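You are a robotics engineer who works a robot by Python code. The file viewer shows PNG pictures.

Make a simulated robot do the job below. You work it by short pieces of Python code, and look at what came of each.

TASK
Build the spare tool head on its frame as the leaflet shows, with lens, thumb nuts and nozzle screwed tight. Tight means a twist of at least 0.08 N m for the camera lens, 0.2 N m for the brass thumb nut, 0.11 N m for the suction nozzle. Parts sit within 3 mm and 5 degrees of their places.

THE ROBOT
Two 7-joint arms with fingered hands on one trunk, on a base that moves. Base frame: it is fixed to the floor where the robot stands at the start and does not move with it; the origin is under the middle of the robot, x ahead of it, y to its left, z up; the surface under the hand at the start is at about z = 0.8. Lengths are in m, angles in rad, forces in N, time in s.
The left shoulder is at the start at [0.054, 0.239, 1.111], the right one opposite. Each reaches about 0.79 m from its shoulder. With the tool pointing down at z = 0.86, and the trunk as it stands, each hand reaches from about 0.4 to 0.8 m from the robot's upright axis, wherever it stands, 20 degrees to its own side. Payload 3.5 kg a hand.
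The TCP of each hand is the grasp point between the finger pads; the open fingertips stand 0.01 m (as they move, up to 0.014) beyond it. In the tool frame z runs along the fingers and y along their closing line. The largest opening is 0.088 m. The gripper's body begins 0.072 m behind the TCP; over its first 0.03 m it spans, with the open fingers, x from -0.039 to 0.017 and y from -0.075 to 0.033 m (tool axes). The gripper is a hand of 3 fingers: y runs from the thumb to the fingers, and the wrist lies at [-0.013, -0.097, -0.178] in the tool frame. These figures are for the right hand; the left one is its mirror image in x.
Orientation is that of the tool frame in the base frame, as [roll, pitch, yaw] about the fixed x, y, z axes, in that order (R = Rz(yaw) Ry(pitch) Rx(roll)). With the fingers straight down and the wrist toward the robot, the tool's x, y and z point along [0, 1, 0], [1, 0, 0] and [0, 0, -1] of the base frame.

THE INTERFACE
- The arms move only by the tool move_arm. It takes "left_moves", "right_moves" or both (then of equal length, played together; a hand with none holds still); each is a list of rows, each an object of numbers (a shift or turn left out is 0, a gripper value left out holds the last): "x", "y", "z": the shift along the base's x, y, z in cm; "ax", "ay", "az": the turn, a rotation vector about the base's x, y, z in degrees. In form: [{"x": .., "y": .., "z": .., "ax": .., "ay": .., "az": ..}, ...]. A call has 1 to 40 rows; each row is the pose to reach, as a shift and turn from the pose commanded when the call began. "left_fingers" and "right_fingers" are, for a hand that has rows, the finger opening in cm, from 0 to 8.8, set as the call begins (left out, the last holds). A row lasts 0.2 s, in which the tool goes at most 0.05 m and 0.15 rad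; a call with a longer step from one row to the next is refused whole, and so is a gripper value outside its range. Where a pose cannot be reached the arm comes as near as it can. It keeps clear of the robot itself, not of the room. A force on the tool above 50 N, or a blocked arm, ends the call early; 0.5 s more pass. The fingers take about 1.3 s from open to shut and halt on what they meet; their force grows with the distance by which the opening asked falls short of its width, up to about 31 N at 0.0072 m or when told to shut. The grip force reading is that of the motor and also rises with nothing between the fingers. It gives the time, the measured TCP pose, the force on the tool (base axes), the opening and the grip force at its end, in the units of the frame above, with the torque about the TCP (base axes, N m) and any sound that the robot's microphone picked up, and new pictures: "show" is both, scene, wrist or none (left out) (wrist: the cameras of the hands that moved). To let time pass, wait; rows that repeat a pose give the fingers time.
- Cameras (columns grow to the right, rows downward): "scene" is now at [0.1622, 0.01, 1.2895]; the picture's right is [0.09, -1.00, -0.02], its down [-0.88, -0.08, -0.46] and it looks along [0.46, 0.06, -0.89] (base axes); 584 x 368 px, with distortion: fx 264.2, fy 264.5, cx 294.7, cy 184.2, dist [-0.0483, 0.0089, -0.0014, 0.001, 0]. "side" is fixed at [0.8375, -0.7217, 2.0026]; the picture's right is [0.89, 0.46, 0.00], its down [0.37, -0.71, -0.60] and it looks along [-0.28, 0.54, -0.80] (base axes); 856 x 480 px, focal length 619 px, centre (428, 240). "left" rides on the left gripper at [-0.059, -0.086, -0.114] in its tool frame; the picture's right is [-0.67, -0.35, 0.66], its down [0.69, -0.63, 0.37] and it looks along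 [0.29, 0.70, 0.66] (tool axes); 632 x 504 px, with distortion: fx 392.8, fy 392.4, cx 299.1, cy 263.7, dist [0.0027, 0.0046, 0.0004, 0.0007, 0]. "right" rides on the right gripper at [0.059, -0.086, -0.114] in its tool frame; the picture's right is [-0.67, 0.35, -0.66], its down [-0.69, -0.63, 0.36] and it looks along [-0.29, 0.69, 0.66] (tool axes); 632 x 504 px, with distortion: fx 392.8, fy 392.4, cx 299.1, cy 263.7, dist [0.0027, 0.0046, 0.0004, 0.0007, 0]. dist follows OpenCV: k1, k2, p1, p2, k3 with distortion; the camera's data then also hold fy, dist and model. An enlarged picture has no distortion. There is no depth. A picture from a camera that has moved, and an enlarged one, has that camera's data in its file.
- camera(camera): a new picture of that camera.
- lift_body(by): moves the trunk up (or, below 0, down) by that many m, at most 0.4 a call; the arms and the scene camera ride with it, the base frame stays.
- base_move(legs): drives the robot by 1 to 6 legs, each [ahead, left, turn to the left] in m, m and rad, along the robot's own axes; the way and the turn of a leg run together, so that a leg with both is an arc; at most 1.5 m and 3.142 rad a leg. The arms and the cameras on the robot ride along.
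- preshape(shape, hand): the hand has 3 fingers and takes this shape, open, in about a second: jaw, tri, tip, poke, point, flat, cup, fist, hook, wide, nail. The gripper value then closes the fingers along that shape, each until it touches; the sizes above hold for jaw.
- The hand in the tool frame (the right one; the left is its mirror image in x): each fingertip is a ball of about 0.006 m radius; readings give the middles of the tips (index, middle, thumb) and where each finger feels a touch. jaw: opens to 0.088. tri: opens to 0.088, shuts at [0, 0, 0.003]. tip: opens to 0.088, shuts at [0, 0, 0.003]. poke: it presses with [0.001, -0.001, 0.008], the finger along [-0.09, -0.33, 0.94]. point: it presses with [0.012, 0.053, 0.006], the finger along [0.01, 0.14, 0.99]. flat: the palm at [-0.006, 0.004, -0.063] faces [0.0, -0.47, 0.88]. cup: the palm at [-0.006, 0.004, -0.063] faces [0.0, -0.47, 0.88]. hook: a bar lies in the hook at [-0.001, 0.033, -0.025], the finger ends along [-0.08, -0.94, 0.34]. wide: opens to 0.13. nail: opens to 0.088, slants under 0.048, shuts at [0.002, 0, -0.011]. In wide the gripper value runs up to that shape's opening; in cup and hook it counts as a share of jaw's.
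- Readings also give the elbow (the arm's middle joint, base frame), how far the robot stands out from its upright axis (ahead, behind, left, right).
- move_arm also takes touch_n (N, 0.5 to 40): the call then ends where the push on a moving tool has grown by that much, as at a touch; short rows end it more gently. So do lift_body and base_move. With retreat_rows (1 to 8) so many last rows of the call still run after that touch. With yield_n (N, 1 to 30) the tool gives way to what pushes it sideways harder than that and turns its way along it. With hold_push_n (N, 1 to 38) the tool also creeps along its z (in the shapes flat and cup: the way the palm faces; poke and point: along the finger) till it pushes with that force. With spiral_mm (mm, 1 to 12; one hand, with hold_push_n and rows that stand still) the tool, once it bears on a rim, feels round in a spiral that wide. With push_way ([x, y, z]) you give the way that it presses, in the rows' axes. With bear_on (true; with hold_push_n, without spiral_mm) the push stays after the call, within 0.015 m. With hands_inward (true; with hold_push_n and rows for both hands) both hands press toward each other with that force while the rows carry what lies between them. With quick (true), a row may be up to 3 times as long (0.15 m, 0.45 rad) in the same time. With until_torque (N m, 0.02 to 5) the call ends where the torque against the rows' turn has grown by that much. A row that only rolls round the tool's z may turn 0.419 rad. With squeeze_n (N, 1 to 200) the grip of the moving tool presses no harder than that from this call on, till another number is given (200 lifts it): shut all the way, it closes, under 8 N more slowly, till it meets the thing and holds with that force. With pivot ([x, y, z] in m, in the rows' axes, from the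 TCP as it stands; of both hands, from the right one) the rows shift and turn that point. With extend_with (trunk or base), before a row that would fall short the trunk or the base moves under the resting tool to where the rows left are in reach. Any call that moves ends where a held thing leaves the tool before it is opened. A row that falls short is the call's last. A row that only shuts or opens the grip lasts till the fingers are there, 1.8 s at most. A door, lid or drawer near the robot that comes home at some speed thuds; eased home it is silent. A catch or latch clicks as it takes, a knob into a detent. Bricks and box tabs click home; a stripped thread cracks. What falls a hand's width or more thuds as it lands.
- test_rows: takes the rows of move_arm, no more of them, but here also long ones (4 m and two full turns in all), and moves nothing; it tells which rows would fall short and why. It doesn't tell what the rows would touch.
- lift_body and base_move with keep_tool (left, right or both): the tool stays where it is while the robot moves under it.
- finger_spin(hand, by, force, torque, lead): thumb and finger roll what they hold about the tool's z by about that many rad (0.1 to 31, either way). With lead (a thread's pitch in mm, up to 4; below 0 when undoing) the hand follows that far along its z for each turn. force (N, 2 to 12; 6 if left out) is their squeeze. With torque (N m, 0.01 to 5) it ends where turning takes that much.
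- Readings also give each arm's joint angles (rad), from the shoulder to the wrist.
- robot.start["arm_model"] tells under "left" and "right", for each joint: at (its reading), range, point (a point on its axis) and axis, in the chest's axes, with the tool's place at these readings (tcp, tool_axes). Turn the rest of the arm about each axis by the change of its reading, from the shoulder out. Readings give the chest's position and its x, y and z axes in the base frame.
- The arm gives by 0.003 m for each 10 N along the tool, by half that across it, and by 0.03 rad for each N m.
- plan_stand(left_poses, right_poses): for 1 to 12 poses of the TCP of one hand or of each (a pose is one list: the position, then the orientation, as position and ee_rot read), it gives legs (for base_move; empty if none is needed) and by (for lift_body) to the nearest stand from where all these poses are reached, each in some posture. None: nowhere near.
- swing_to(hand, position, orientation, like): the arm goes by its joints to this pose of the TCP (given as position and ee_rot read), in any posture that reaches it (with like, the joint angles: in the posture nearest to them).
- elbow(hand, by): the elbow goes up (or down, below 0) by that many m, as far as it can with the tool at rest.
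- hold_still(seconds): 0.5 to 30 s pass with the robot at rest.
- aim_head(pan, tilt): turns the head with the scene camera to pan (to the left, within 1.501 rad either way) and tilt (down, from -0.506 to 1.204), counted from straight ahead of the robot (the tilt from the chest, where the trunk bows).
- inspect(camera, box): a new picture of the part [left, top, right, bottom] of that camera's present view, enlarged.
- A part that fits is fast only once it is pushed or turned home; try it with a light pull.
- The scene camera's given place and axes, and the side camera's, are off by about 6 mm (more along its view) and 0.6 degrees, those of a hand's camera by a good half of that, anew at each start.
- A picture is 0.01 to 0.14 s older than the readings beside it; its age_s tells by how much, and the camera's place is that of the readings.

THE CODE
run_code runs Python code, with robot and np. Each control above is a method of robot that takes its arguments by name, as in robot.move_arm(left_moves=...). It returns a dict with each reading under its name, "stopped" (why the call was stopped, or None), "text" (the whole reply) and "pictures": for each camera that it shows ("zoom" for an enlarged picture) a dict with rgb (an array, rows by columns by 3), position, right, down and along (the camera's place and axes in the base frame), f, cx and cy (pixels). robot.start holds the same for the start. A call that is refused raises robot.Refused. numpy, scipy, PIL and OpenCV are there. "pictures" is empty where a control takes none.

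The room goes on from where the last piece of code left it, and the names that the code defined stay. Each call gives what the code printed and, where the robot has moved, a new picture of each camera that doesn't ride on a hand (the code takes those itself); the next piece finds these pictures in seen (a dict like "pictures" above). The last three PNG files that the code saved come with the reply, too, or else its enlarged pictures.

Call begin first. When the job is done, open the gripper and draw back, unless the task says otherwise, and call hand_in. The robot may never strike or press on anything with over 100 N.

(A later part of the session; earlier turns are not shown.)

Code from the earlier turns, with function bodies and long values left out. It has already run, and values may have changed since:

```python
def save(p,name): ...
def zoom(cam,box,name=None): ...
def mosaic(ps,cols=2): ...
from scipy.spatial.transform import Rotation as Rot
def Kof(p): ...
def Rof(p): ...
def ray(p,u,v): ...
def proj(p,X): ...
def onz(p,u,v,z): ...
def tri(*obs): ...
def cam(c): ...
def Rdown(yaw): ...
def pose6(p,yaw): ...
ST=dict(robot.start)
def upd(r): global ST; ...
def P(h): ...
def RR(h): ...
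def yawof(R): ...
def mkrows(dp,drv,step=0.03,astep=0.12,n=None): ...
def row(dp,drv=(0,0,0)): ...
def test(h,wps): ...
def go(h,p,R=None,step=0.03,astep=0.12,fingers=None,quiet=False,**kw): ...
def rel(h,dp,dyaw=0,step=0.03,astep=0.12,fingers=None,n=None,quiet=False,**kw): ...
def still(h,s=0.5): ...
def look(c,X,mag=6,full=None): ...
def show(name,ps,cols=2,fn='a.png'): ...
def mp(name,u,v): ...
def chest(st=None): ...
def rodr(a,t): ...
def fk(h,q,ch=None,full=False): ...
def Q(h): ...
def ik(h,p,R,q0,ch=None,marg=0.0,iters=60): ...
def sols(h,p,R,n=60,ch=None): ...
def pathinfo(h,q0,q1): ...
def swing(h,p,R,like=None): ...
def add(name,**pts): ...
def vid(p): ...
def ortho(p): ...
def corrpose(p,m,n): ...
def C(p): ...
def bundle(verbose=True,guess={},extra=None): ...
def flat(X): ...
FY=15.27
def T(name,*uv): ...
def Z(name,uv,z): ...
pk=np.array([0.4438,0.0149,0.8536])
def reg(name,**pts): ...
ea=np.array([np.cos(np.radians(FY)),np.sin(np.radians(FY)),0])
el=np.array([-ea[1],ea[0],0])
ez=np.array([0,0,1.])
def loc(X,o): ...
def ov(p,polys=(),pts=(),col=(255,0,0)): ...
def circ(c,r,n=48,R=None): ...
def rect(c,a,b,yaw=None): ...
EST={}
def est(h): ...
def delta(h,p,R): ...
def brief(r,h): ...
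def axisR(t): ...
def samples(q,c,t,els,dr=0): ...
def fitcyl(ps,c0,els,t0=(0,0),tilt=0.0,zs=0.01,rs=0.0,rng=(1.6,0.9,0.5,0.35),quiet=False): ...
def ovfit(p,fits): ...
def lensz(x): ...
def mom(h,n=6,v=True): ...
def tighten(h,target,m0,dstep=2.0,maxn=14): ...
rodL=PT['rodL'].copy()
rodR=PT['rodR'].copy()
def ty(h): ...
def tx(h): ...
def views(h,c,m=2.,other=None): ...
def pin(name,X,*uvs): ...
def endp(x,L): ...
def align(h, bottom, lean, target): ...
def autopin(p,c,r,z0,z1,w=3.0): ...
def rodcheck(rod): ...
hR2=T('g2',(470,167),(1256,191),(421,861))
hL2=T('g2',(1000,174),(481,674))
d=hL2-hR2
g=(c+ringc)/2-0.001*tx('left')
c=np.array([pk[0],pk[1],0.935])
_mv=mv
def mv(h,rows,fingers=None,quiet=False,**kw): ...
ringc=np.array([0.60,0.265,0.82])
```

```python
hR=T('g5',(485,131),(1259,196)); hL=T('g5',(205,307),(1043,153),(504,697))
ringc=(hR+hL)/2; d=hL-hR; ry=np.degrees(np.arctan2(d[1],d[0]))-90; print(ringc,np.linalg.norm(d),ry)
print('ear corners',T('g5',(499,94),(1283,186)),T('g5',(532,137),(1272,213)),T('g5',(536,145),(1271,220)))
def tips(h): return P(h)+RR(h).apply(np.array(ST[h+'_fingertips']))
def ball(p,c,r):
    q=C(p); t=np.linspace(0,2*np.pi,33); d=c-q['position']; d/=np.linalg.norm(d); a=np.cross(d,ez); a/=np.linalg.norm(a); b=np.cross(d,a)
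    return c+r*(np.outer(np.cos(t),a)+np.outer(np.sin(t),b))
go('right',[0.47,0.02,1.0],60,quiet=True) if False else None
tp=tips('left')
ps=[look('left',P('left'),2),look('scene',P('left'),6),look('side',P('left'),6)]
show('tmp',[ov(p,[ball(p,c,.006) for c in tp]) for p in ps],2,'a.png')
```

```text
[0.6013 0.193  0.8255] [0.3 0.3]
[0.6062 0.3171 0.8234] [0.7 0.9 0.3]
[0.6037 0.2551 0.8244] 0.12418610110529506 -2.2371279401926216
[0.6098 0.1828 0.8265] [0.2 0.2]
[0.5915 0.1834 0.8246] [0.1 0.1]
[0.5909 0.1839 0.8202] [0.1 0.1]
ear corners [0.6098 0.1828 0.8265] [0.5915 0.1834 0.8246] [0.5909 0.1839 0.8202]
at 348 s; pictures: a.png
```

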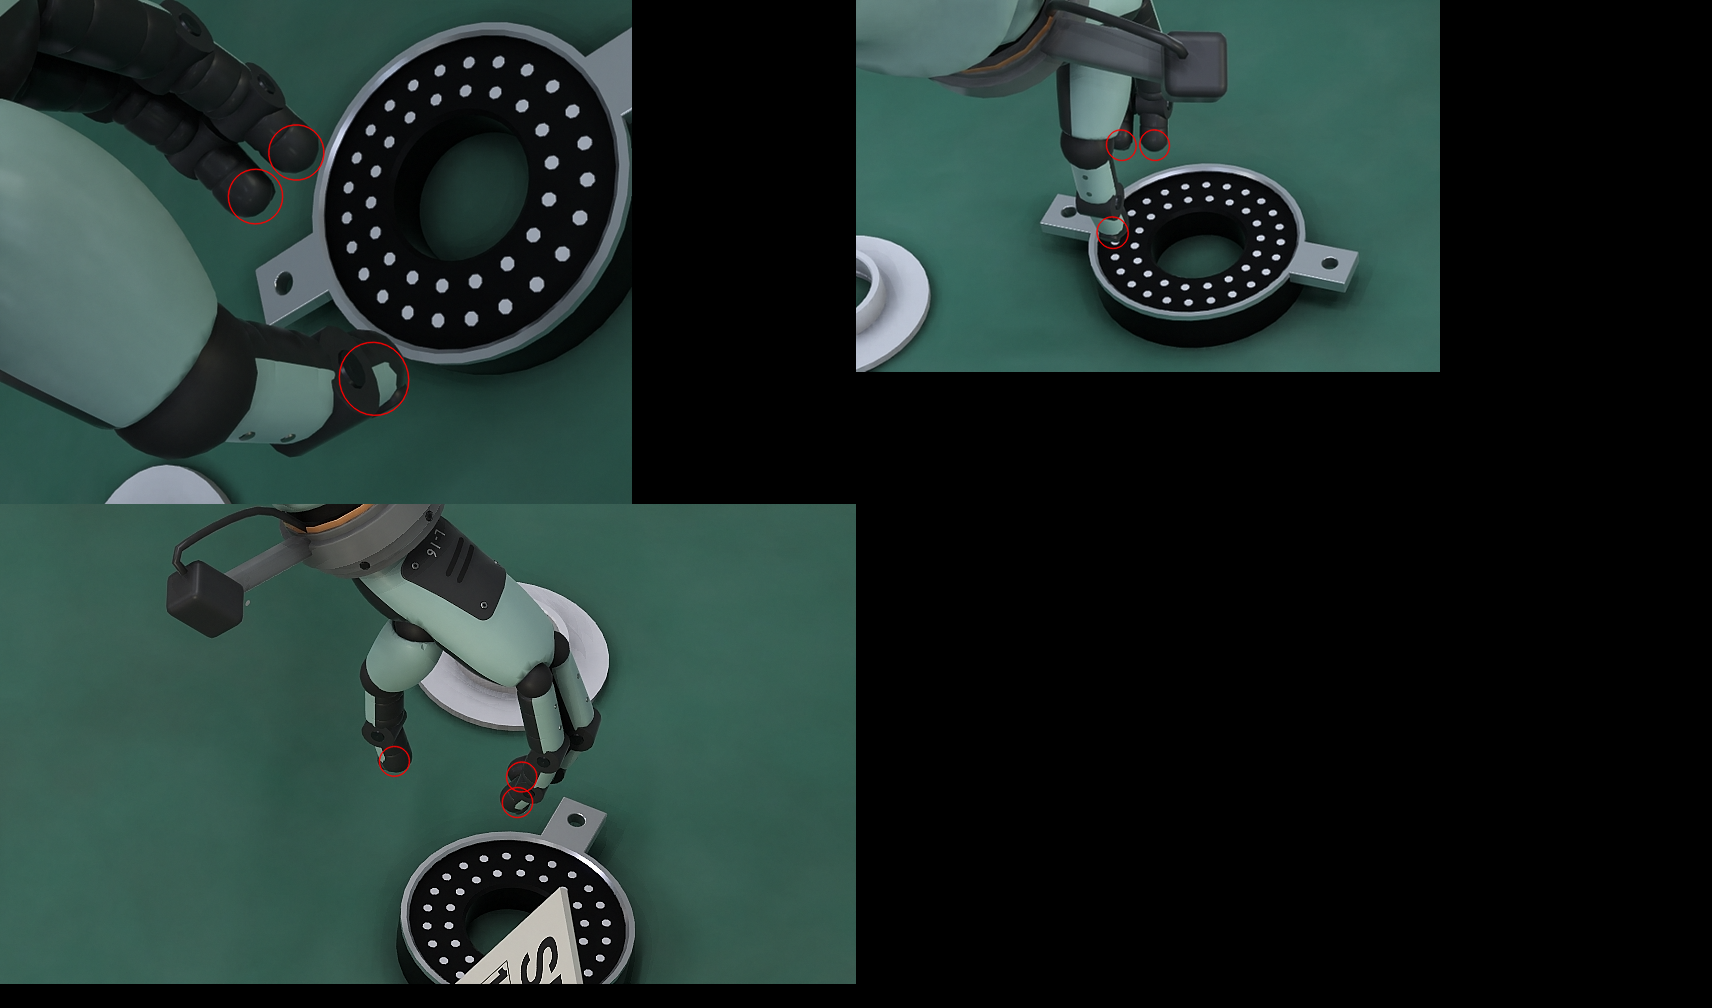

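```python
DZ=-0.002
def Rtilt(h,yaw,tilt):
    # lean the wrist outward about the closing line
    e=np.array([np.cos(np.radians(yaw)),np.sin(np.radians(yaw)),0])
    return Rot.from_rotvec(e*np.radians(tilt)*(-1 if h=='left' else 1))*Rdown(yaw)
print(Rtilt('left',15,30).apply([0,0,-1]),Rtilt('right',15,30).apply([0,0,-1]))
c0,C0=chest()
rc=np.array([0.345,-0.02,0.821])
for back in(0.10,0.14):
    ch=(c0-[back,0,0],C0); print('back',back)
    for nm,h,p,R in [('carry','left',np.array([0.275,0.15,0.846]),Rdown(0)),('put','left',rc-0.034*ea,Rdown(FY)),
        ('pickL','left',rc+0.062*el,Rtilt('left',FY,25)),('pickR','right',rc-0.062*el,Rtilt('right',FY,25)),
        ('upL','left',rc+0.062*el+[0,0,.13],Rtilt('left',FY,25)),('upR','right',rc-0.062*el+[0,0,.13],Rtilt('right',FY,25)),
        ('plL','left',rodL,Rtilt('left',FY,25)),('plR','right',rodR,Rtilt('right',FY,25))]:
        q,ok=ik(h,p,R,Q(h),ch,0.05); print('  ',nm,ok,q.round(2),fk(h,q,ch,True)[2][3].round(2))
```

```text
[-0.1294  0.483   0.866 ] [ 0.1294 -0.483   0.866 ]
back 0.1
   carry True [ 1.18  1.1  -1.32  2.43  1.1  -1.8   2.23] [0.16 0.45 1.07]
   put True [ 1.39  0.37 -1.4   1.84  1.42 -2.21  2.76] [0.24 0.24 1.03]
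   pickL True [ 1.08  0.79 -1.27  2.15  0.81 -1.64  2.55] [0.18 0.38 1.  ]
   pickR True [ 1.02  0.99 -1.12  1.97  1.02 -0.89  1.47] [ 0.16 -0.44  1.02]
   upL True [ 1.42  0.91 -1.18  2.3   1.29 -1.81  2.67] [0.21 0.39 1.1 ]
   upR True [ 1.28  1.13 -1.04  2.1   1.4  -1.08  1.54] [ 0.17 -0.45  1.1 ]
   plL True [ 1.33  0.93 -1.13  1.96  1.15 -1.45  2.24] [0.2  0.4  1.08]
   plR True [ 1.32  0.84 -1.04  1.62  1.45 -1.05  1.24] [ 0.21 -0.38  1.07]
back 0.14
   carry True [ 1.21  1.08 -1.3   2.3   1.1  -1.69  2.1 ] [0.13 0.44 1.07]
   put True [ 1.4   0.38 -1.37  1.71  1.33 -2.07  2.58] [0.2  0.24 1.03]
   pickL True [ 1.12  0.77 -1.24  2.02  0.82 -1.51  2.44] [0.15 0.38 1.01]
   pickR True [ 1.08  0.94 -1.12  1.8   1.13 -0.84  1.32] [ 0.13 -0.42  1.02]
   upL True [ 1.41  0.9  -1.16  2.16  1.25 -1.69  2.52] [0.18 0.38 1.1 ]
   upR True [ 1.3   1.06 -1.03  1.93  1.46 -1.07  1.39] [ 0.14 -0.43  1.1 ]
   plL True [ 1.35  0.88 -1.11  1.79  1.16 -1.36  2.1 ] [0.17 0.38 1.08]
   plR True [ 1.36  0.75 -1.02  1.41  1.53 -1.03  1.07] [ 0.19 -0.36  1.07]
at 348 s; pictures: none, as the robot has not moved
```

```python
dr_=np.array([np.cos(np.radians(ry)),np.sin(np.radians(ry)),0])
g=ringc-0.0338*dr_
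go('left',[g[0],g[1],0.84],ry,step=0.012,fingers=3.6,quiet=True)
go('left',[g[0],g[1],0.8140],ry,step=0.005,touch_n=4)
rel('left',[0,0,0],n=3,fingers=0,squeeze_n=20); print(ST['left_fingertips'])
a=look('left',ringc,1.5)
rel('left',[0,0,0.008],step=0.003); b=look('left',ringc,1.5); still('left',6)
show('g6',[a,b,look('left',ringc,1.5),look('scene',ringc,5)],2,'a.png')
```

```text
[left] t=350.8 p=[0.5686 0.2571 0.8144] yaw=-2.1 zdir=[-0.0006  0.001 ] F=[-0.1, 1.4, -0.3] M=[-0.01, 0.01, 0.01] w=0.036 g=0.0 stop=None
[left] t=352.2 p=[0.5689 0.2567 0.8141] yaw=-2.1 zdir=[-0.0006  0.001 ] F=[-0.2, 0.3, -0.7] M=[0.02, -0.03, -0.01] w=0.0237 g=14.1 stop=None
   > left_mean force: [0.27, 0.04, 0.07]
   > left_touch: [[-0.0078, 0.0152, 0.0029], [0.0091, 0.015, 0.0033], [-0.0008, -0.0132, 0.0021]]
[[-0.0071, 0.0179, 0.003], [0.0078, 0.0197, 0.003], [-0.0001, -0.0169, 0.0023]]
[left] t=353.3 p=[0.5687 0.2566 0.823 ] yaw=-2.1 zdir=[-0.0026  0.0011] F=[-1.4, 0.1, -2.3] M=[0.0, 0.04, -0.01] w=0.0238 g=18.0 stop=None
   > left_touch: [[-0.0085, 0.0151, 0.0031], [0.0086, 0.0143, 0.0035], [-0.0006, -0.0145, 0.0024]]
[left] t=359.3 p=[0.5696 0.255  0.8229] yaw=-2.1 zdir=[-0.0026  0.0011] F=[0.5, -1.0, -2.3] M=[-0.01, 0.05, -0.01] w=0.022 g=19.9 stop=None
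   > left_mean force: [0.12, -0.05, -1.97]
   > left_touch: [[-0.0084, 0.0153, 0.0027], [0.0087, 0.0149, 0.0041], [-0.0014, -0.0133, 0.0017]]
at 359 s; pictures: scene, side, a.png
```

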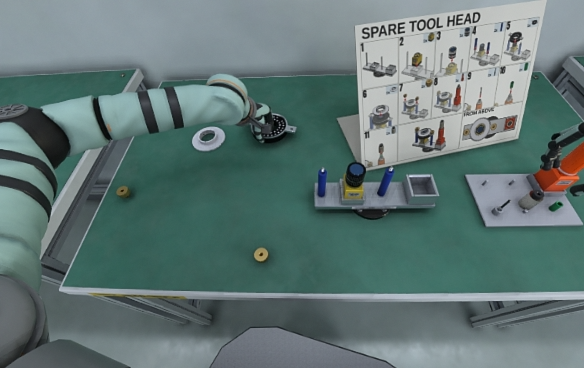

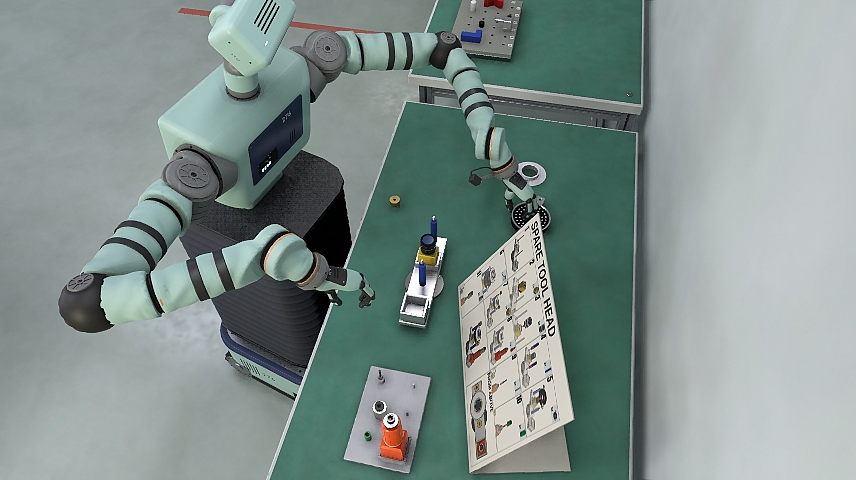

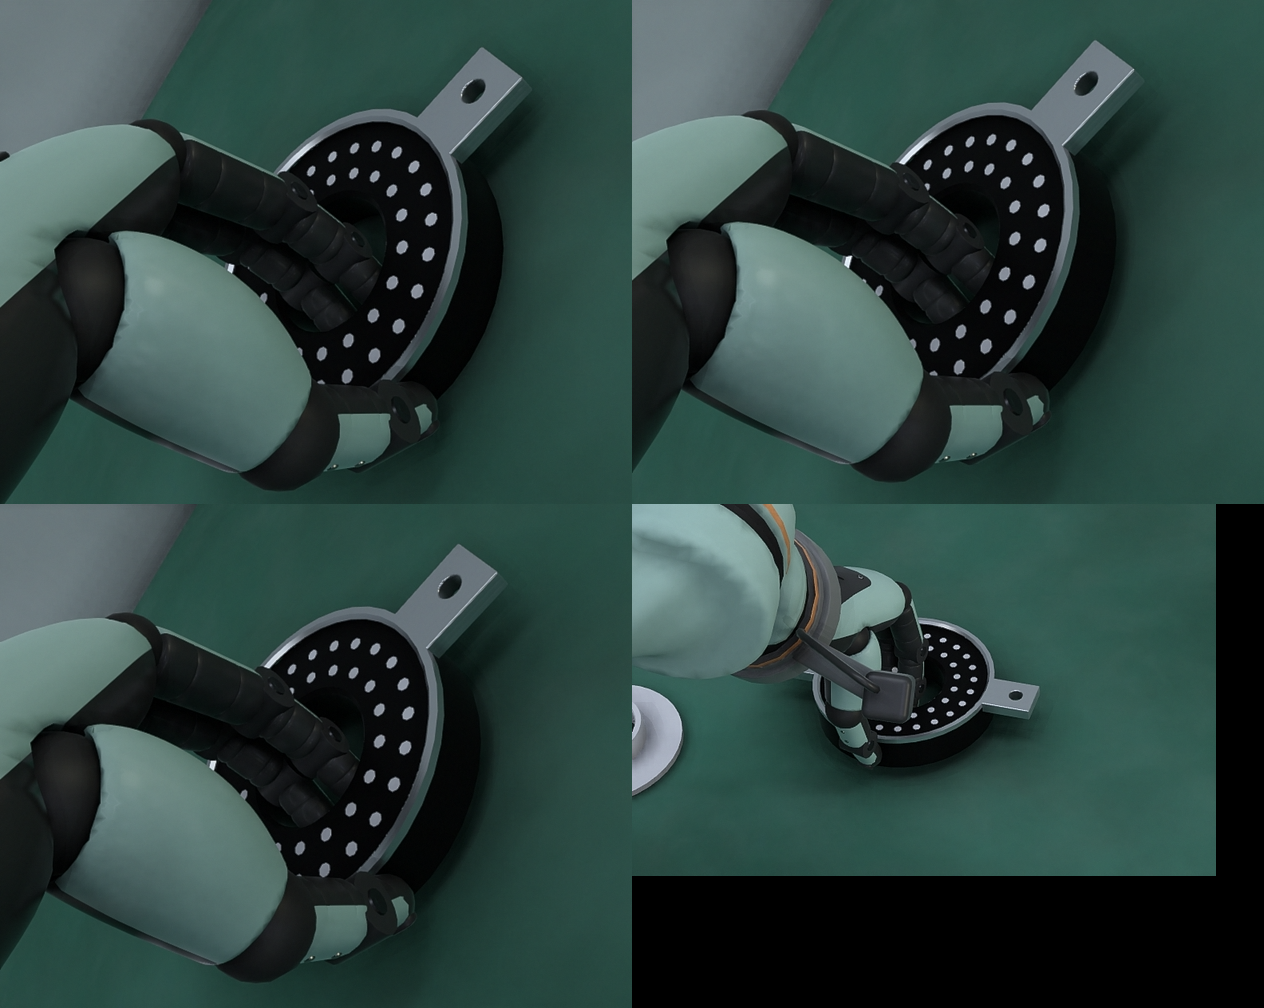

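```python
go('left',[0.44,0.265,0.825],0,step=0.012,quiet=True)
r=upd(robot.base_move(legs=[[-0.12,0,0]])); EST.clear(); brief(r,'left'); print(r['robot x, y, heading'])
go('left',[0.31,0.25,0.849],0,step=0.008,quiet=True)
go('left',[0.278,0.15,0.849],0,step=0.012,quiet=True)
go('left',[0.29,0.03,0.849],10,step=0.012,quiet=True)
g=rc-0.0338*ea
go('left',[g[0],g[1],0.825],FY,step=0.008,quiet=True)
r=rel('left',[0,0,-0.014],step=0.002,touch_n=3)
rel('left',[0,0,0],n=2,fingers=3.6)
rel('left',[0,0,0.05],step=0.008,quiet=True)
r=upd(robot.aim_head(pan=0.0,tilt=0.85))
show('g7',[look('left',rc,1.3),look('scene',rc,5),look('side',rc,5)],2,'a.png')
```

```text
[left] t=363.7 p=[0.3188 0.2638 0.8271] yaw=0.0 zdir=[-0.0036  0.001 ] F=[0.3, 0.2, -1.9] M=[0.0, 0.03, 0.0] w=0.022 g=20.3 stop=None
   > left_touch: [[-0.008, 0.0149, 0.0026], [0.0094, 0.0143, 0.003], [-0.001, -0.0142, 0.0032]]
[-0.1519, -0.0023, 0.001]
[left] t=374.8 p=[ 0.3115 -0.0297  0.8166] yaw=15.1 zdir=[ 0.0106 -0.0023] F=[0.0, 0.1, -1.6] M=[0.03, -0.09, 0.03] w=0.0213 g=19.9 stop=stopped in row 7 (left hand): the force on the tool changed by as much as was asked; the commanded pose now lies on the row's line, as far along as the tool got
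   > left_touch: [[-0.0082, 0.0145, 0.0024], [0.0096, 0.0154, 0.0062], [-0.0001, -0.0143, 0.0021]]
[left] t=376.1 p=[ 0.3114 -0.0297  0.8167] yaw=15.1 zdir=[ 0.0081 -0.0009] F=[-0.9, -0.4, -0.1] M=[0.0, 0.01, -0.01] w=0.0356 g=0.0 stop=None
   > left_mean force: [-0.08, 0.21, 0.13]
at 379 s; pictures: scene, side, a.png
```

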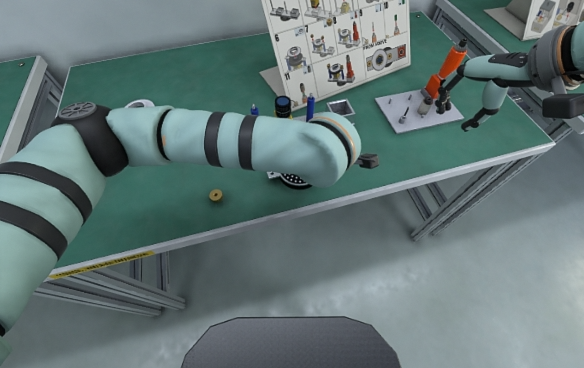

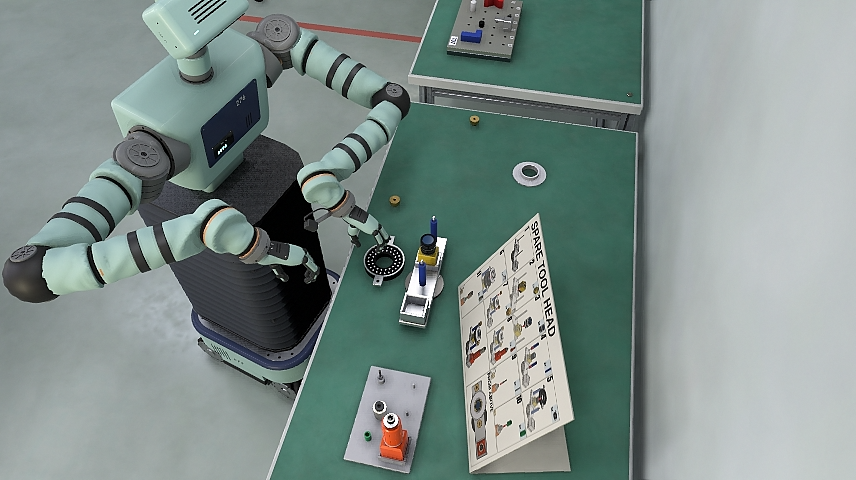

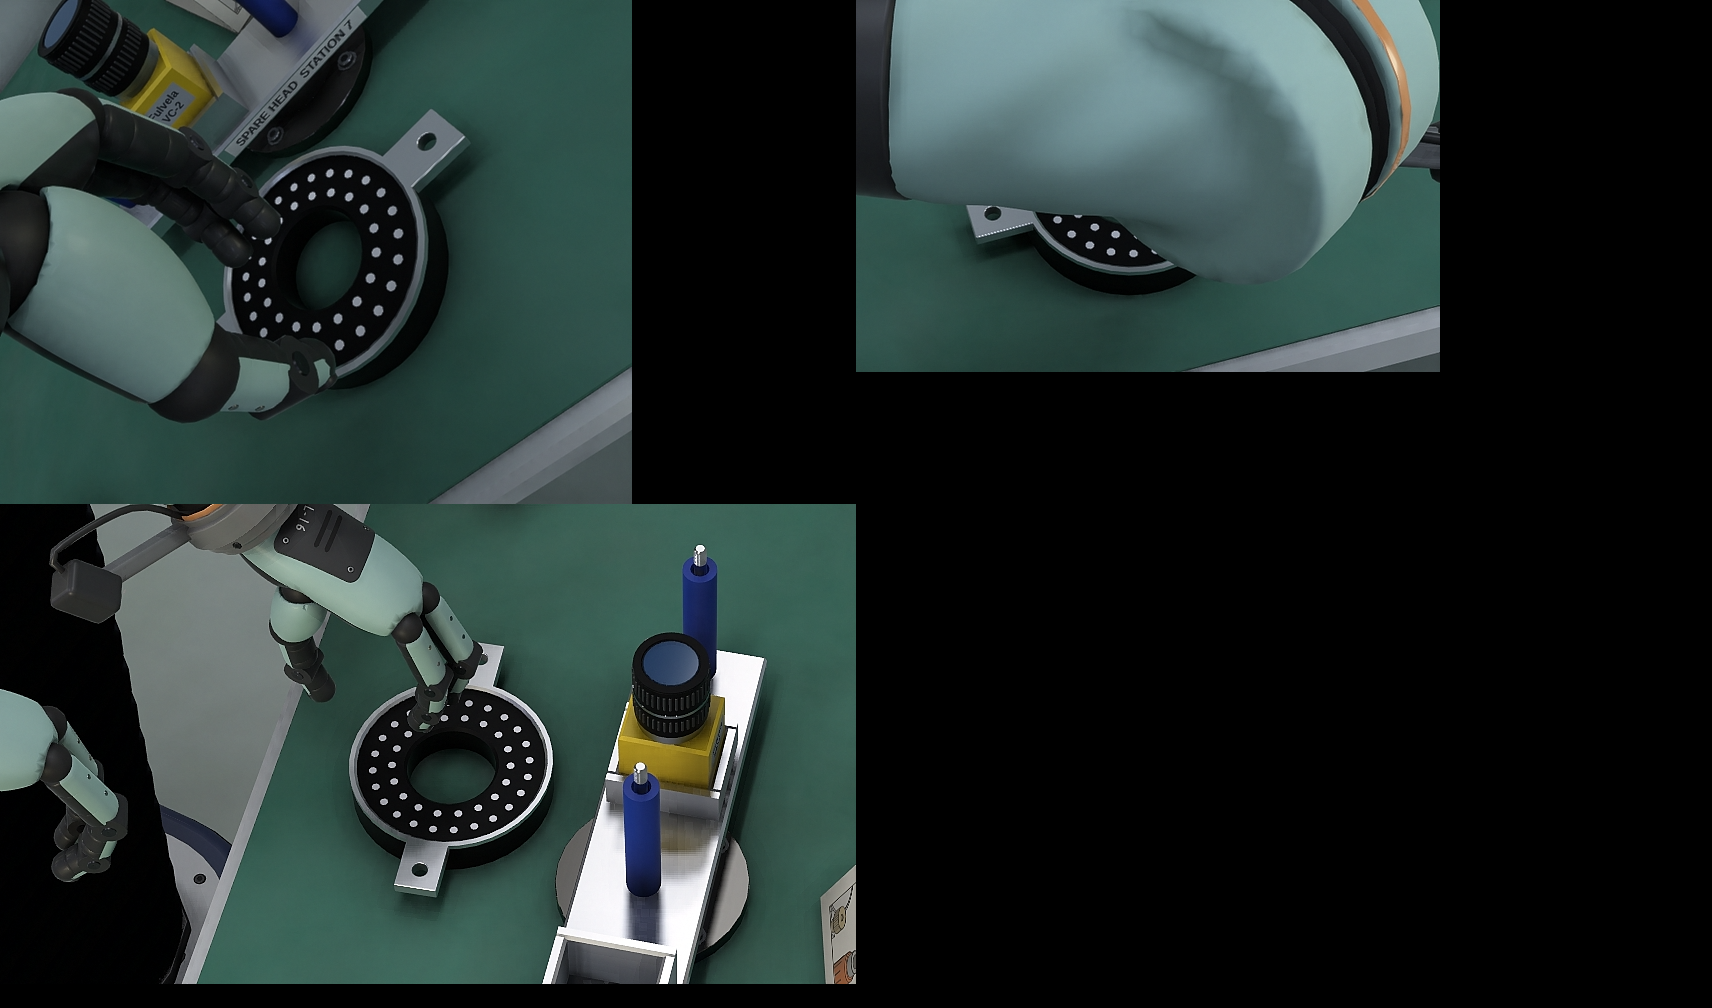

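```python
go('left',[0.30,0.07,0.90],FY,quiet=True)
upd(robot.preshape(shape='tip',hand='left')); upd(robot.preshape(shape='tip',hand='right'))
go('right',[0.35,-0.17,0.90],FY,fingers=3.0,quiet=True)
go('right',[0.35,-0.17,0.822],FY,step=0.015,quiet=True)
r=rel('right',[0,0,-0.018],step=0.001,touch_n=2.5); print('tips',tips('right')[:,2]-0.006, ST['right_fingertips'])
rel('right',[0,0,0.06],step=0.015,quiet=True)
eLp=rc+0.062*el; eRp=rc-0.062*el
go('left',eLp+[0,0,0.035]+0.013*el,Rtilt('left',FY,22),fingers=3.0,step=0.015,astep=0.08)
go('right',eRp+[0,0,0.035]-0.013*el,Rtilt('right',FY,22),fingers=3.0,step=0.015,astep=0.08)
show('g8',[look('left',rc,1.3),look('right',rc,1.3),look('scene',rc,5),look('side',rc,5)],2,'a.png')
```

```text
[right] t=390.0 p=[ 0.3495 -0.1691  0.8095] yaw=15.4 zdir=[0.0042 0.0022] F=[0.1, -0.8, 1.2] M=[0.06, 0.0, 0.05] w=0.0317 g=0.0 stop=stopped in row 15 (right hand): the force on the tool changed by as much as was asked; the commanded pose now lies on the row's line, as far along as the tool got
   > right_touch: [[0.0026, 0.0231, 0.0094], -, -]
tips [0.801  0.8433 0.8017] [[0.0002, 0.0204, 0.0026], [-0.008, -0.0031, -0.0398], [-0.0002, -0.0213, 0.0017]]
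[left] t=392.8 p=[0.3268 0.0552 0.8554] yaw=15.4 zdir=[ 0.093  -0.3591] F=[0.2, 0.3, 0.2] M=[-0.03, -0.02, 0.03] w=0.0283 g=0.1 stop=None
[right] t=394.4 p=[ 0.3667 -0.092   0.8554] yaw=15.1 zdir=[-0.1042  0.358 ] F=[-0.1, 0.3, -0.1] M=[-0.01, 0.0, -0.01] w=0.0317 g=0.0 stop=None
at 394 s; pictures: scene, side, a.png
```

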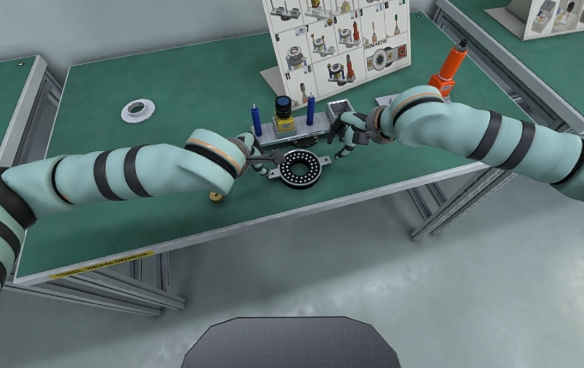

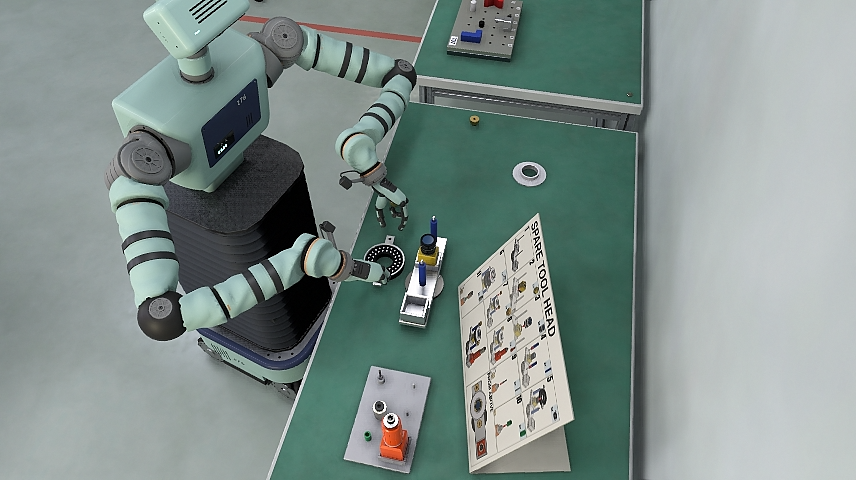

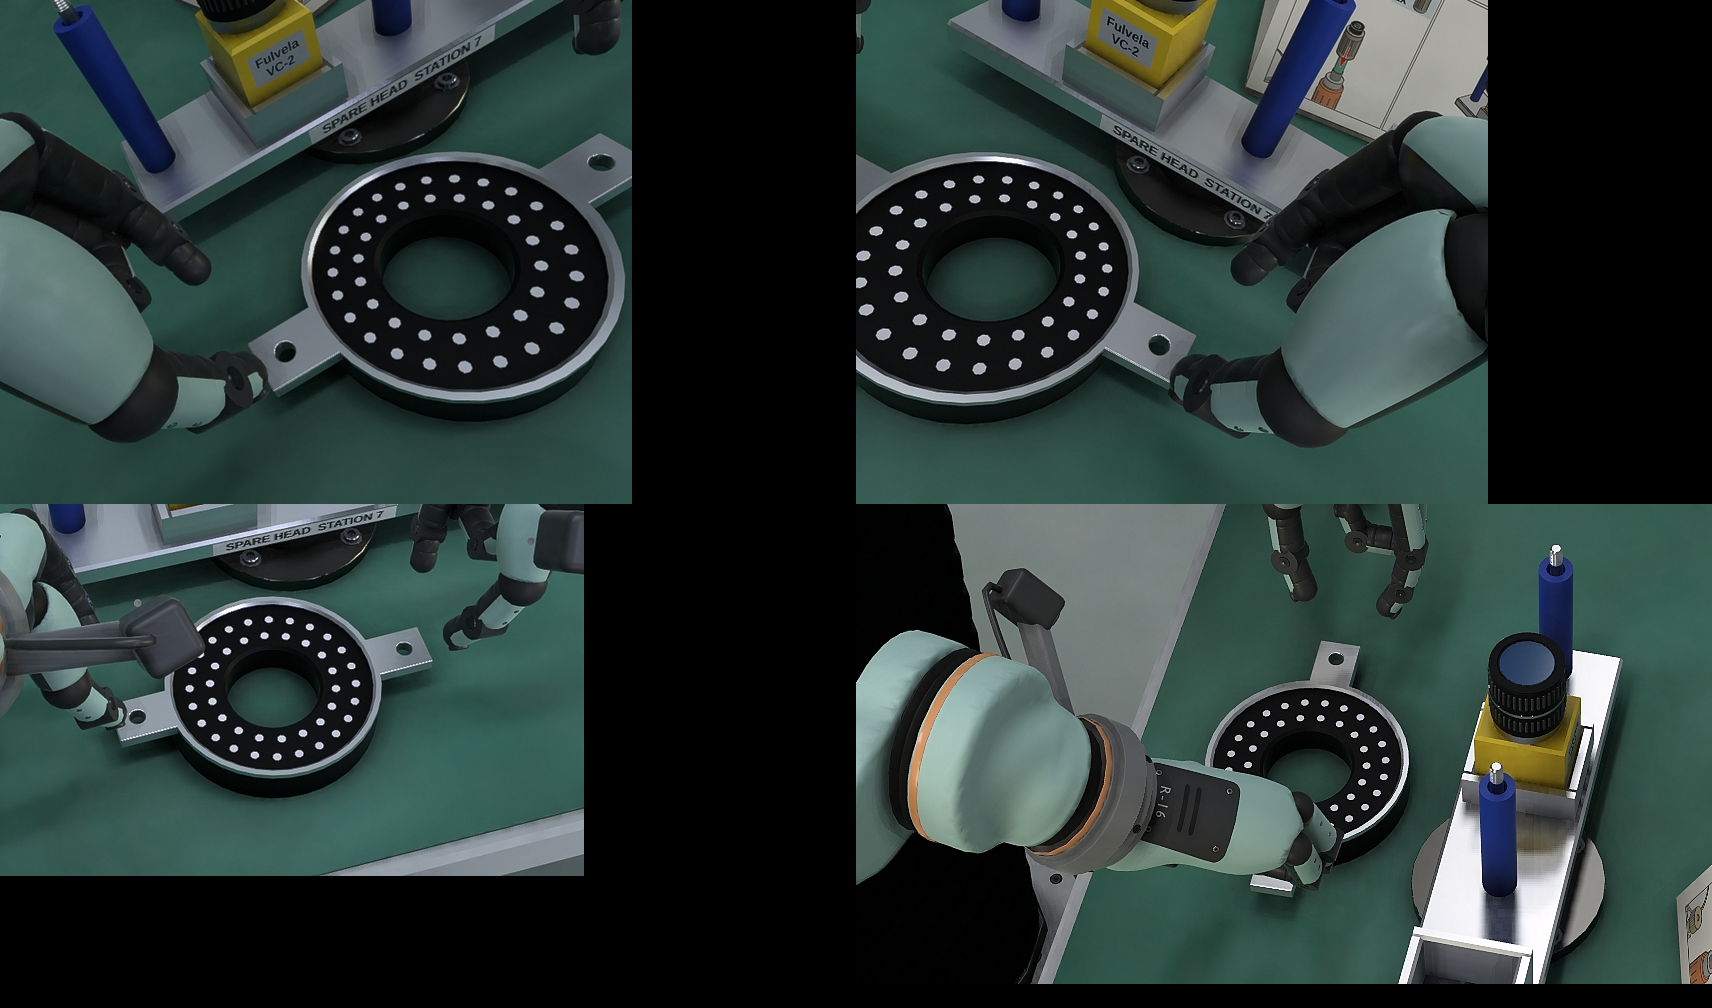

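```python
hL=T('g8',(285,351),(137,717),(1336,659)); hR=T('g8',(601,162),(1159,344),(404,649),('g7',420,870))
zt=(hL[2]+hR[2])/2
hLl=Z('g8',(285,351),zt); hRr=Z('g8',(1159,344),zt); print(hLl,hRr)
d=hL-hR; print(np.linalg.norm(d),np.degrees(np.arctan2(d[1],d[0]))-90)
def tipgoal(h,c):  # TCP that puts the middle of the tip balls at c
    return np.array(c)-est(h)[1].apply([0,0,0.003])
gl=(hL+hLl)/2; gr=(hR+hRr)/2; gl[2]=gr[2]=zt+DZ-0.003
for h,g in(('left',gl),('right',gr)):
    go(h,tipgoal(h,g),None,step=0.005,touch_n=3); print(tips(h)[[0,2]])
show('g9',[look('left',gl,3),look('right',gr,3),look('left',gr,3),look('right',gl,3)],2,'a.png')
```

```text
[0.326  0.0398 0.8236] [0.2 0.2 0.2]
[ 0.3616 -0.079   0.823 ] [0.4 1.  0.5 0.5]
[0.3259 0.0399 0.8233] [ 0.3607 -0.0798  0.8233]
0.12406910013834724 16.710947761372225
[left] t=396.8 p=[0.3271 0.0413 0.821 ] yaw=15.5 zdir=[ 0.0923 -0.3574] F=[0.7, 0.1, 0.7] M=[-0.03, -0.01, 0.0] w=0.0284 g=0.0 stop=None
[[0.347  0.0439 0.8179]
 [0.3071 0.0351 0.8187]]
[right] t=398.9 p=[ 0.361  -0.0808  0.8207] yaw=15.1 zdir=[-0.1019  0.3596] F=[0.0, -1.3, -0.1] M=[0.02, 0.02, -0.03] w=0.0317 g=0.1 stop=None
[[ 0.3804 -0.0744  0.8183]
 [ 0.3403 -0.0859  0.8192]]
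out of view right [0.3259 0.0399 0.8183] -6.255030622237825 178.0455769145588
at 399 s; pictures: scene, side, a.png
```

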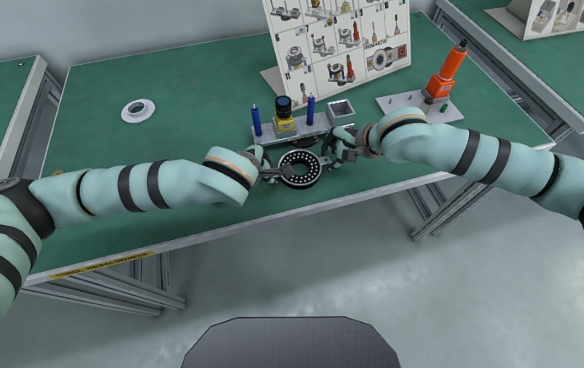

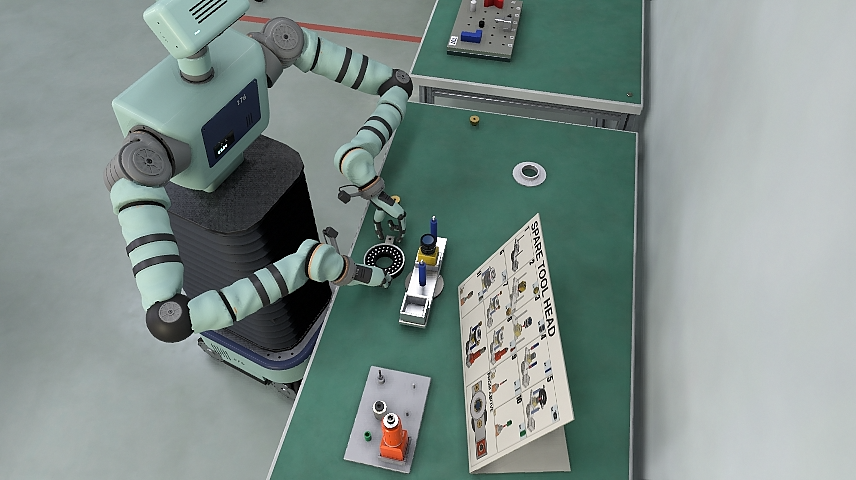

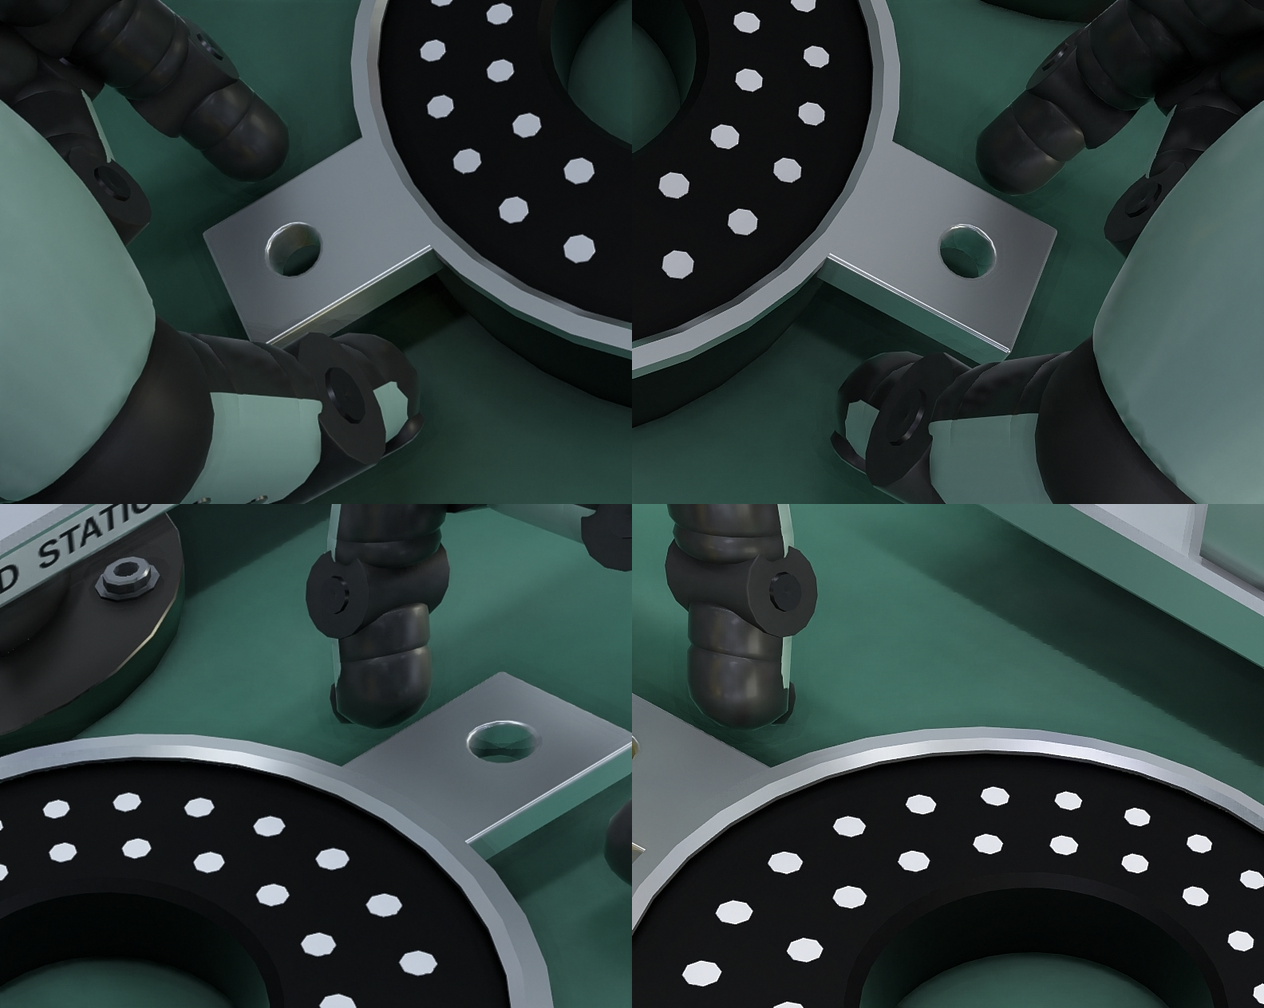

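```python
hR2=T('g9',(968,251),(503,741)); iR=T('g9',(1023,147),(383,681)); iL=T('g9',(240,132),(735,680))
hL2=Z('g9',(293,249),hR2[2])
print(loc(iR,hR2),loc(iL,hL2))
```

```text
[ 0.3653 -0.0811  0.8185] [0.3 0.3]
[ 0.3857 -0.0762  0.8169] [0.1 0.1]
[0.3469 0.0459 0.821 ] [0.8 0.8]
[20.99 -0.68 -1.61] [18.87 -0.67  2.45]
at 399 s; pictures: none, as the robot has not moved
```

```python
def both(dl,dr,n=None,step=0.005,lf=None,rf=None,quiet=False,**kw):
    dl=np.array(dl,float);dr=np.array(dr,float)
    if n is None: n=max(1,int(np.ceil(max(np.linalg.norm(dl),np.linalg.norm(dr))/step)))
    a=dict(left_moves=mkrows(dl,[0,0,0],n=n),right_moves=mkrows(dr,[0,0,0],n=n))
    if lf is not None: a['left_fingers']=lf
    if rf is not None: a['right_fingers']=rf
    r=upd(robot.move_arm(**a,**kw)); EST.clear()
    if not quiet or r['stopped'] or 'out of reach' in r['text']:
        for h in('left','right'): print(h,P(h),'F',r.get(h+'_mean force',r[h+'_ft_force']),'M',r[h+'_moment'],'w',r[h+'_gripper_width'],'g',r[h+'_grasp_force'],'touch',r.get(h+'_touch'))
        if r['stopped']: print('STOP',r['stopped'])
    if r['stopped'] and 'left the tool' in r['stopped']: raise RuntimeError('lost the part')
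    if 'out of reach' in r['text']: print(r['text']); raise RuntimeError('out of reach')
    return r
both(-0.0009*ea-0.0017*ez,-0.0012*ez,n=2,quiet=True)
both([0,0,0],[0,0,0],n=3,lf=0,rf=0,squeeze_n=7)
both([0,0,0],[0,0,0],n=4,lf=0,rf=0,squeeze_n=13)
a=[look('left',gl,3),look('right',gr,3)]
both([0,0,0.006],[0,0,0.006],n=3)
both([0,0,0],[0,0,0],n=30)
show('g9',a+[look('left',gl+[0,0,.006],3),look('right',gr+[0,0,.006],3)],2,'a.png')
```

```text
left [0.3265 0.0403 0.8202] F [0.09, 0.09, 0.03] M [0.02, 0.03, -0.02] w 0.0158 g 7.3 touch [[0.0004, 0.0089, 0.0035], None, [0.0003, -0.0114, 0.0018]]
right [ 0.3608 -0.0808  0.8192] F [0.23, -0.19, -0.04] M [0.01, -0.01, 0.01] w 0.0172 g 6.8 touch [[0.0009, 0.0087, 0.0032], None, [-0.0001, -0.0107, 0.0019]]
left [0.3265 0.0405 0.8202] F [0.02, 0.1, 0.2] M [0.0, 0.01, -0.03] w 0.0147 g 12.8 touch [[0.0, 0.0088, 0.0026], None, [0.0003, -0.0111, 0.0018]]
right [ 0.3607 -0.0806  0.8192] F [-0.01, -0.11, -0.02] M [0.02, -0.01, -0.01] w 0.0164 g 12.8 touch [[0.0002, 0.0084, 0.0032], None, [0.0001, -0.0111, 0.0024]]
left [0.3254 0.0414 0.8273] F [-0.8, -0.1, -1.7] M [0.03, -0.01, -0.02] w 0.0146 g 13.2 touch [[0.0, 0.0086, 0.0027], None, [0.0006, -0.0116, 0.0027]]
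right [ 0.362  -0.0809  0.8249] F [-0.2, 0.0, -0.5] M [0.01, -0.01, 0.01] w 0.0163 g 13.2 touch [[0.0006, 0.0092, 0.0031], None, [0.0002, -0.0115, 0.0021]]
left [0.3254 0.0415 0.8271] F [0.14, 0.3, -1.11] M [0.01, 0.0, 0.01] w 0.0145 g 13.0 touch [[-0.0012, 0.0089, 0.0027], None, [-0.0009, -0.0107, 0.0012]]
right [ 0.3621 -0.0813  0.8249] F [-0.24, -0.31, -0.95] M [0.02, -0.01, 0.0] w 0.0163 g 13.2 touch [[0.001, 0.011, 0.0023], None, [0.0008, -0.01, 0.0023]]
at 410 s; pictures: scene, side, a.png
```

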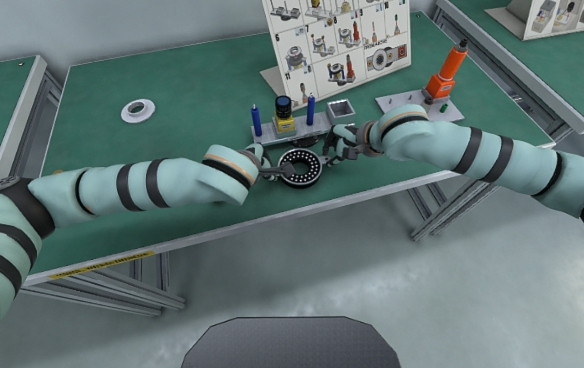

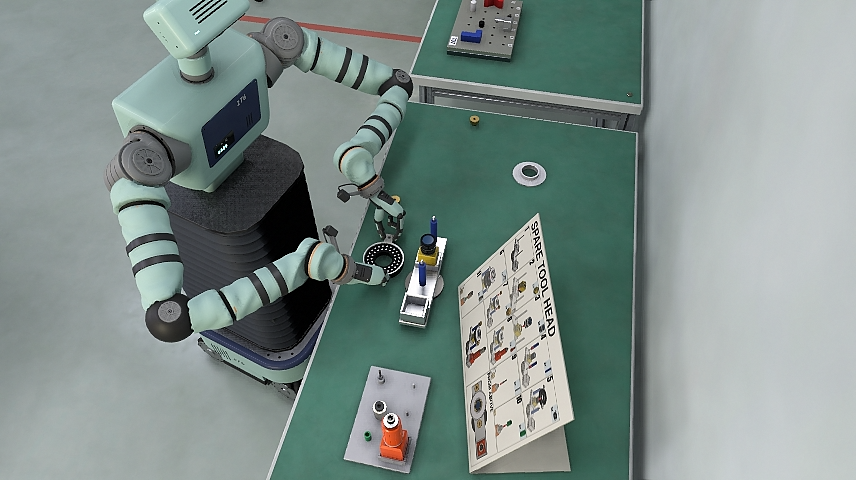

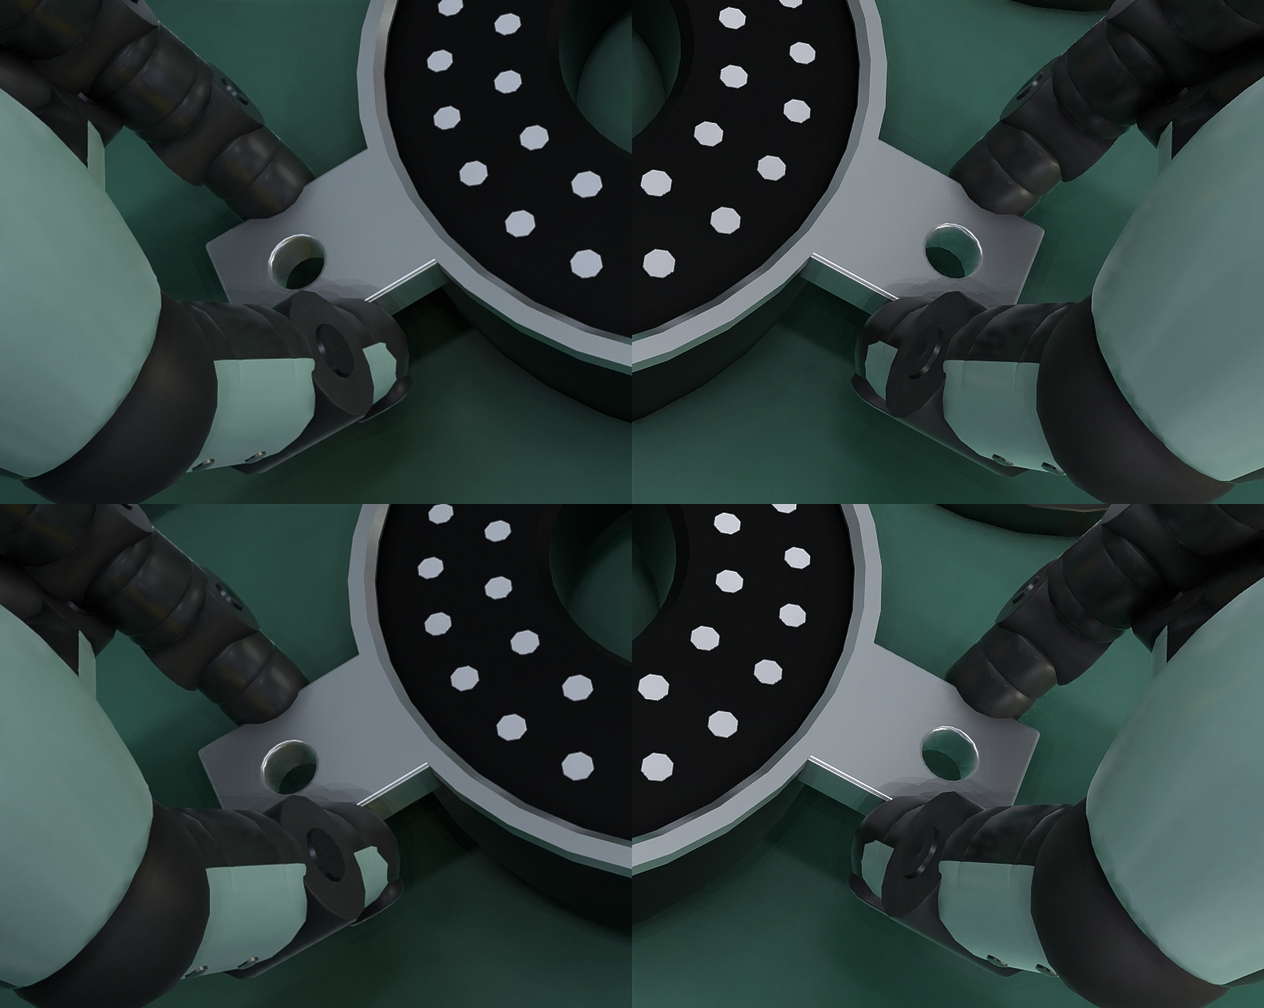

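```python
dL=rodL-np.array([0.326,0.0398,rodL[2]]); dR=rodR-np.array([0.3612,-0.0794,rodR[2]])
up=np.array([0,0,0.124]); lat=el*(dL@el)
print(robot.test_rows(left_moves=[row(up),row(up+lat),row(up+dL),row(up*0.7+dL)],right_moves=[row(up),row(up+lat),row(up+dR),row(up*0.7+dR)])['text'])
both(lat+[0,0,0.004],lat+[0,0,0.004],step=0.005)
both(up-[0,0,0.004],up-[0,0,0.004],step=0.006)
both(dL-lat,dR-lat,step=0.006)
both([0,0,-0.012],[0,0,-0.012],step=0.003,touch_n=3)
c=np.array([pk[0],pk[1],0.935])
show('h1',[look('left',rodL+[0,0,.008],3),look('right',rodR+[0,0,.008],3),look('scene',c,6),look('side',c,6)],2,'a.png')
```

```text
every row is in reach
left fingertips at the last pose, as now bent (base frame): [[0.439, 0.077, 0.911], [0.419, 0.099, 0.956], [0.413, 0.07, 0.912]]
right fingertips at the last pose, as now bent (base frame): [[0.473, -0.042, 0.91], [0.465, -0.071, 0.955], [0.447, -0.049, 0.911]]
left [0.3247 0.047  0.8297] F [0.3, -0.1, -1.0] M [-0.01, -0.01, 0.01] w 0.0145 g 12.8 touch [[-0.0007, 0.0083, 0.0033], None, [-0.0011, -0.0106, 0.0017]]
right [ 0.361  -0.0746  0.8294] F [0.2, -0.5, 0.2] M [-0.05, -0.03, -0.02] w 0.0163 g 13.0 touch [[0.0001, 0.01, 0.0031], None, [0.001, -0.0098, 0.0017]]
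left [0.3244 0.0467 0.9511] F [0.0, -0.3, -1.9] M [0.01, 0.02, 0.02] w 0.0145 g 12.9 touch [[-0.0011, 0.0086, 0.0031], None, [-0.0011, -0.0114, 0.0026]]
right [ 0.3612 -0.0754  0.9514] F [0.2, -0.2, -1.2] M [-0.01, 0.01, -0.01] w 0.0152 g 12.7 touch [[0.0006, 0.0091, 0.0026], None, [-0.0004, -0.0111, 0.002]]
left [0.4282 0.076  0.9505] F [-0.6, 1.7, -1.2] M [-0.01, 0.01, -0.02] w 0.0145 g 12.6 touch [[-0.0015, 0.0085, 0.0033], None, [-0.0007, -0.0108, 0.0016]]
right [ 0.4613 -0.046   0.9485] F [0.5, -1.8, -0.5] M [-0.01, 0.0, -0.03] w 0.0156 g 13.4 touch [[0.0009, 0.0098, 0.0028], None, [0.0009, -0.01, 0.0019]]
left [0.4264 0.0753 0.9389] F [-0.4, 1.7, -1.0] M [0.01, 0.02, 0.0] w 0.0145 g 12.3 touch [[-0.0003, 0.0086, 0.0027], None, [-0.0009, -0.0114, 0.0011]]
right [ 0.4612 -0.0465  0.9386] F [1.4, -1.2, -1.4] M [0.01, -0.01, 0.03] w 0.0155 g 12.3 touch [[0.0006, 0.0094, 0.0037], None, [0.0012, -0.0103, 0.0016]]
at 421 s; pictures: scene, side, a.png
```

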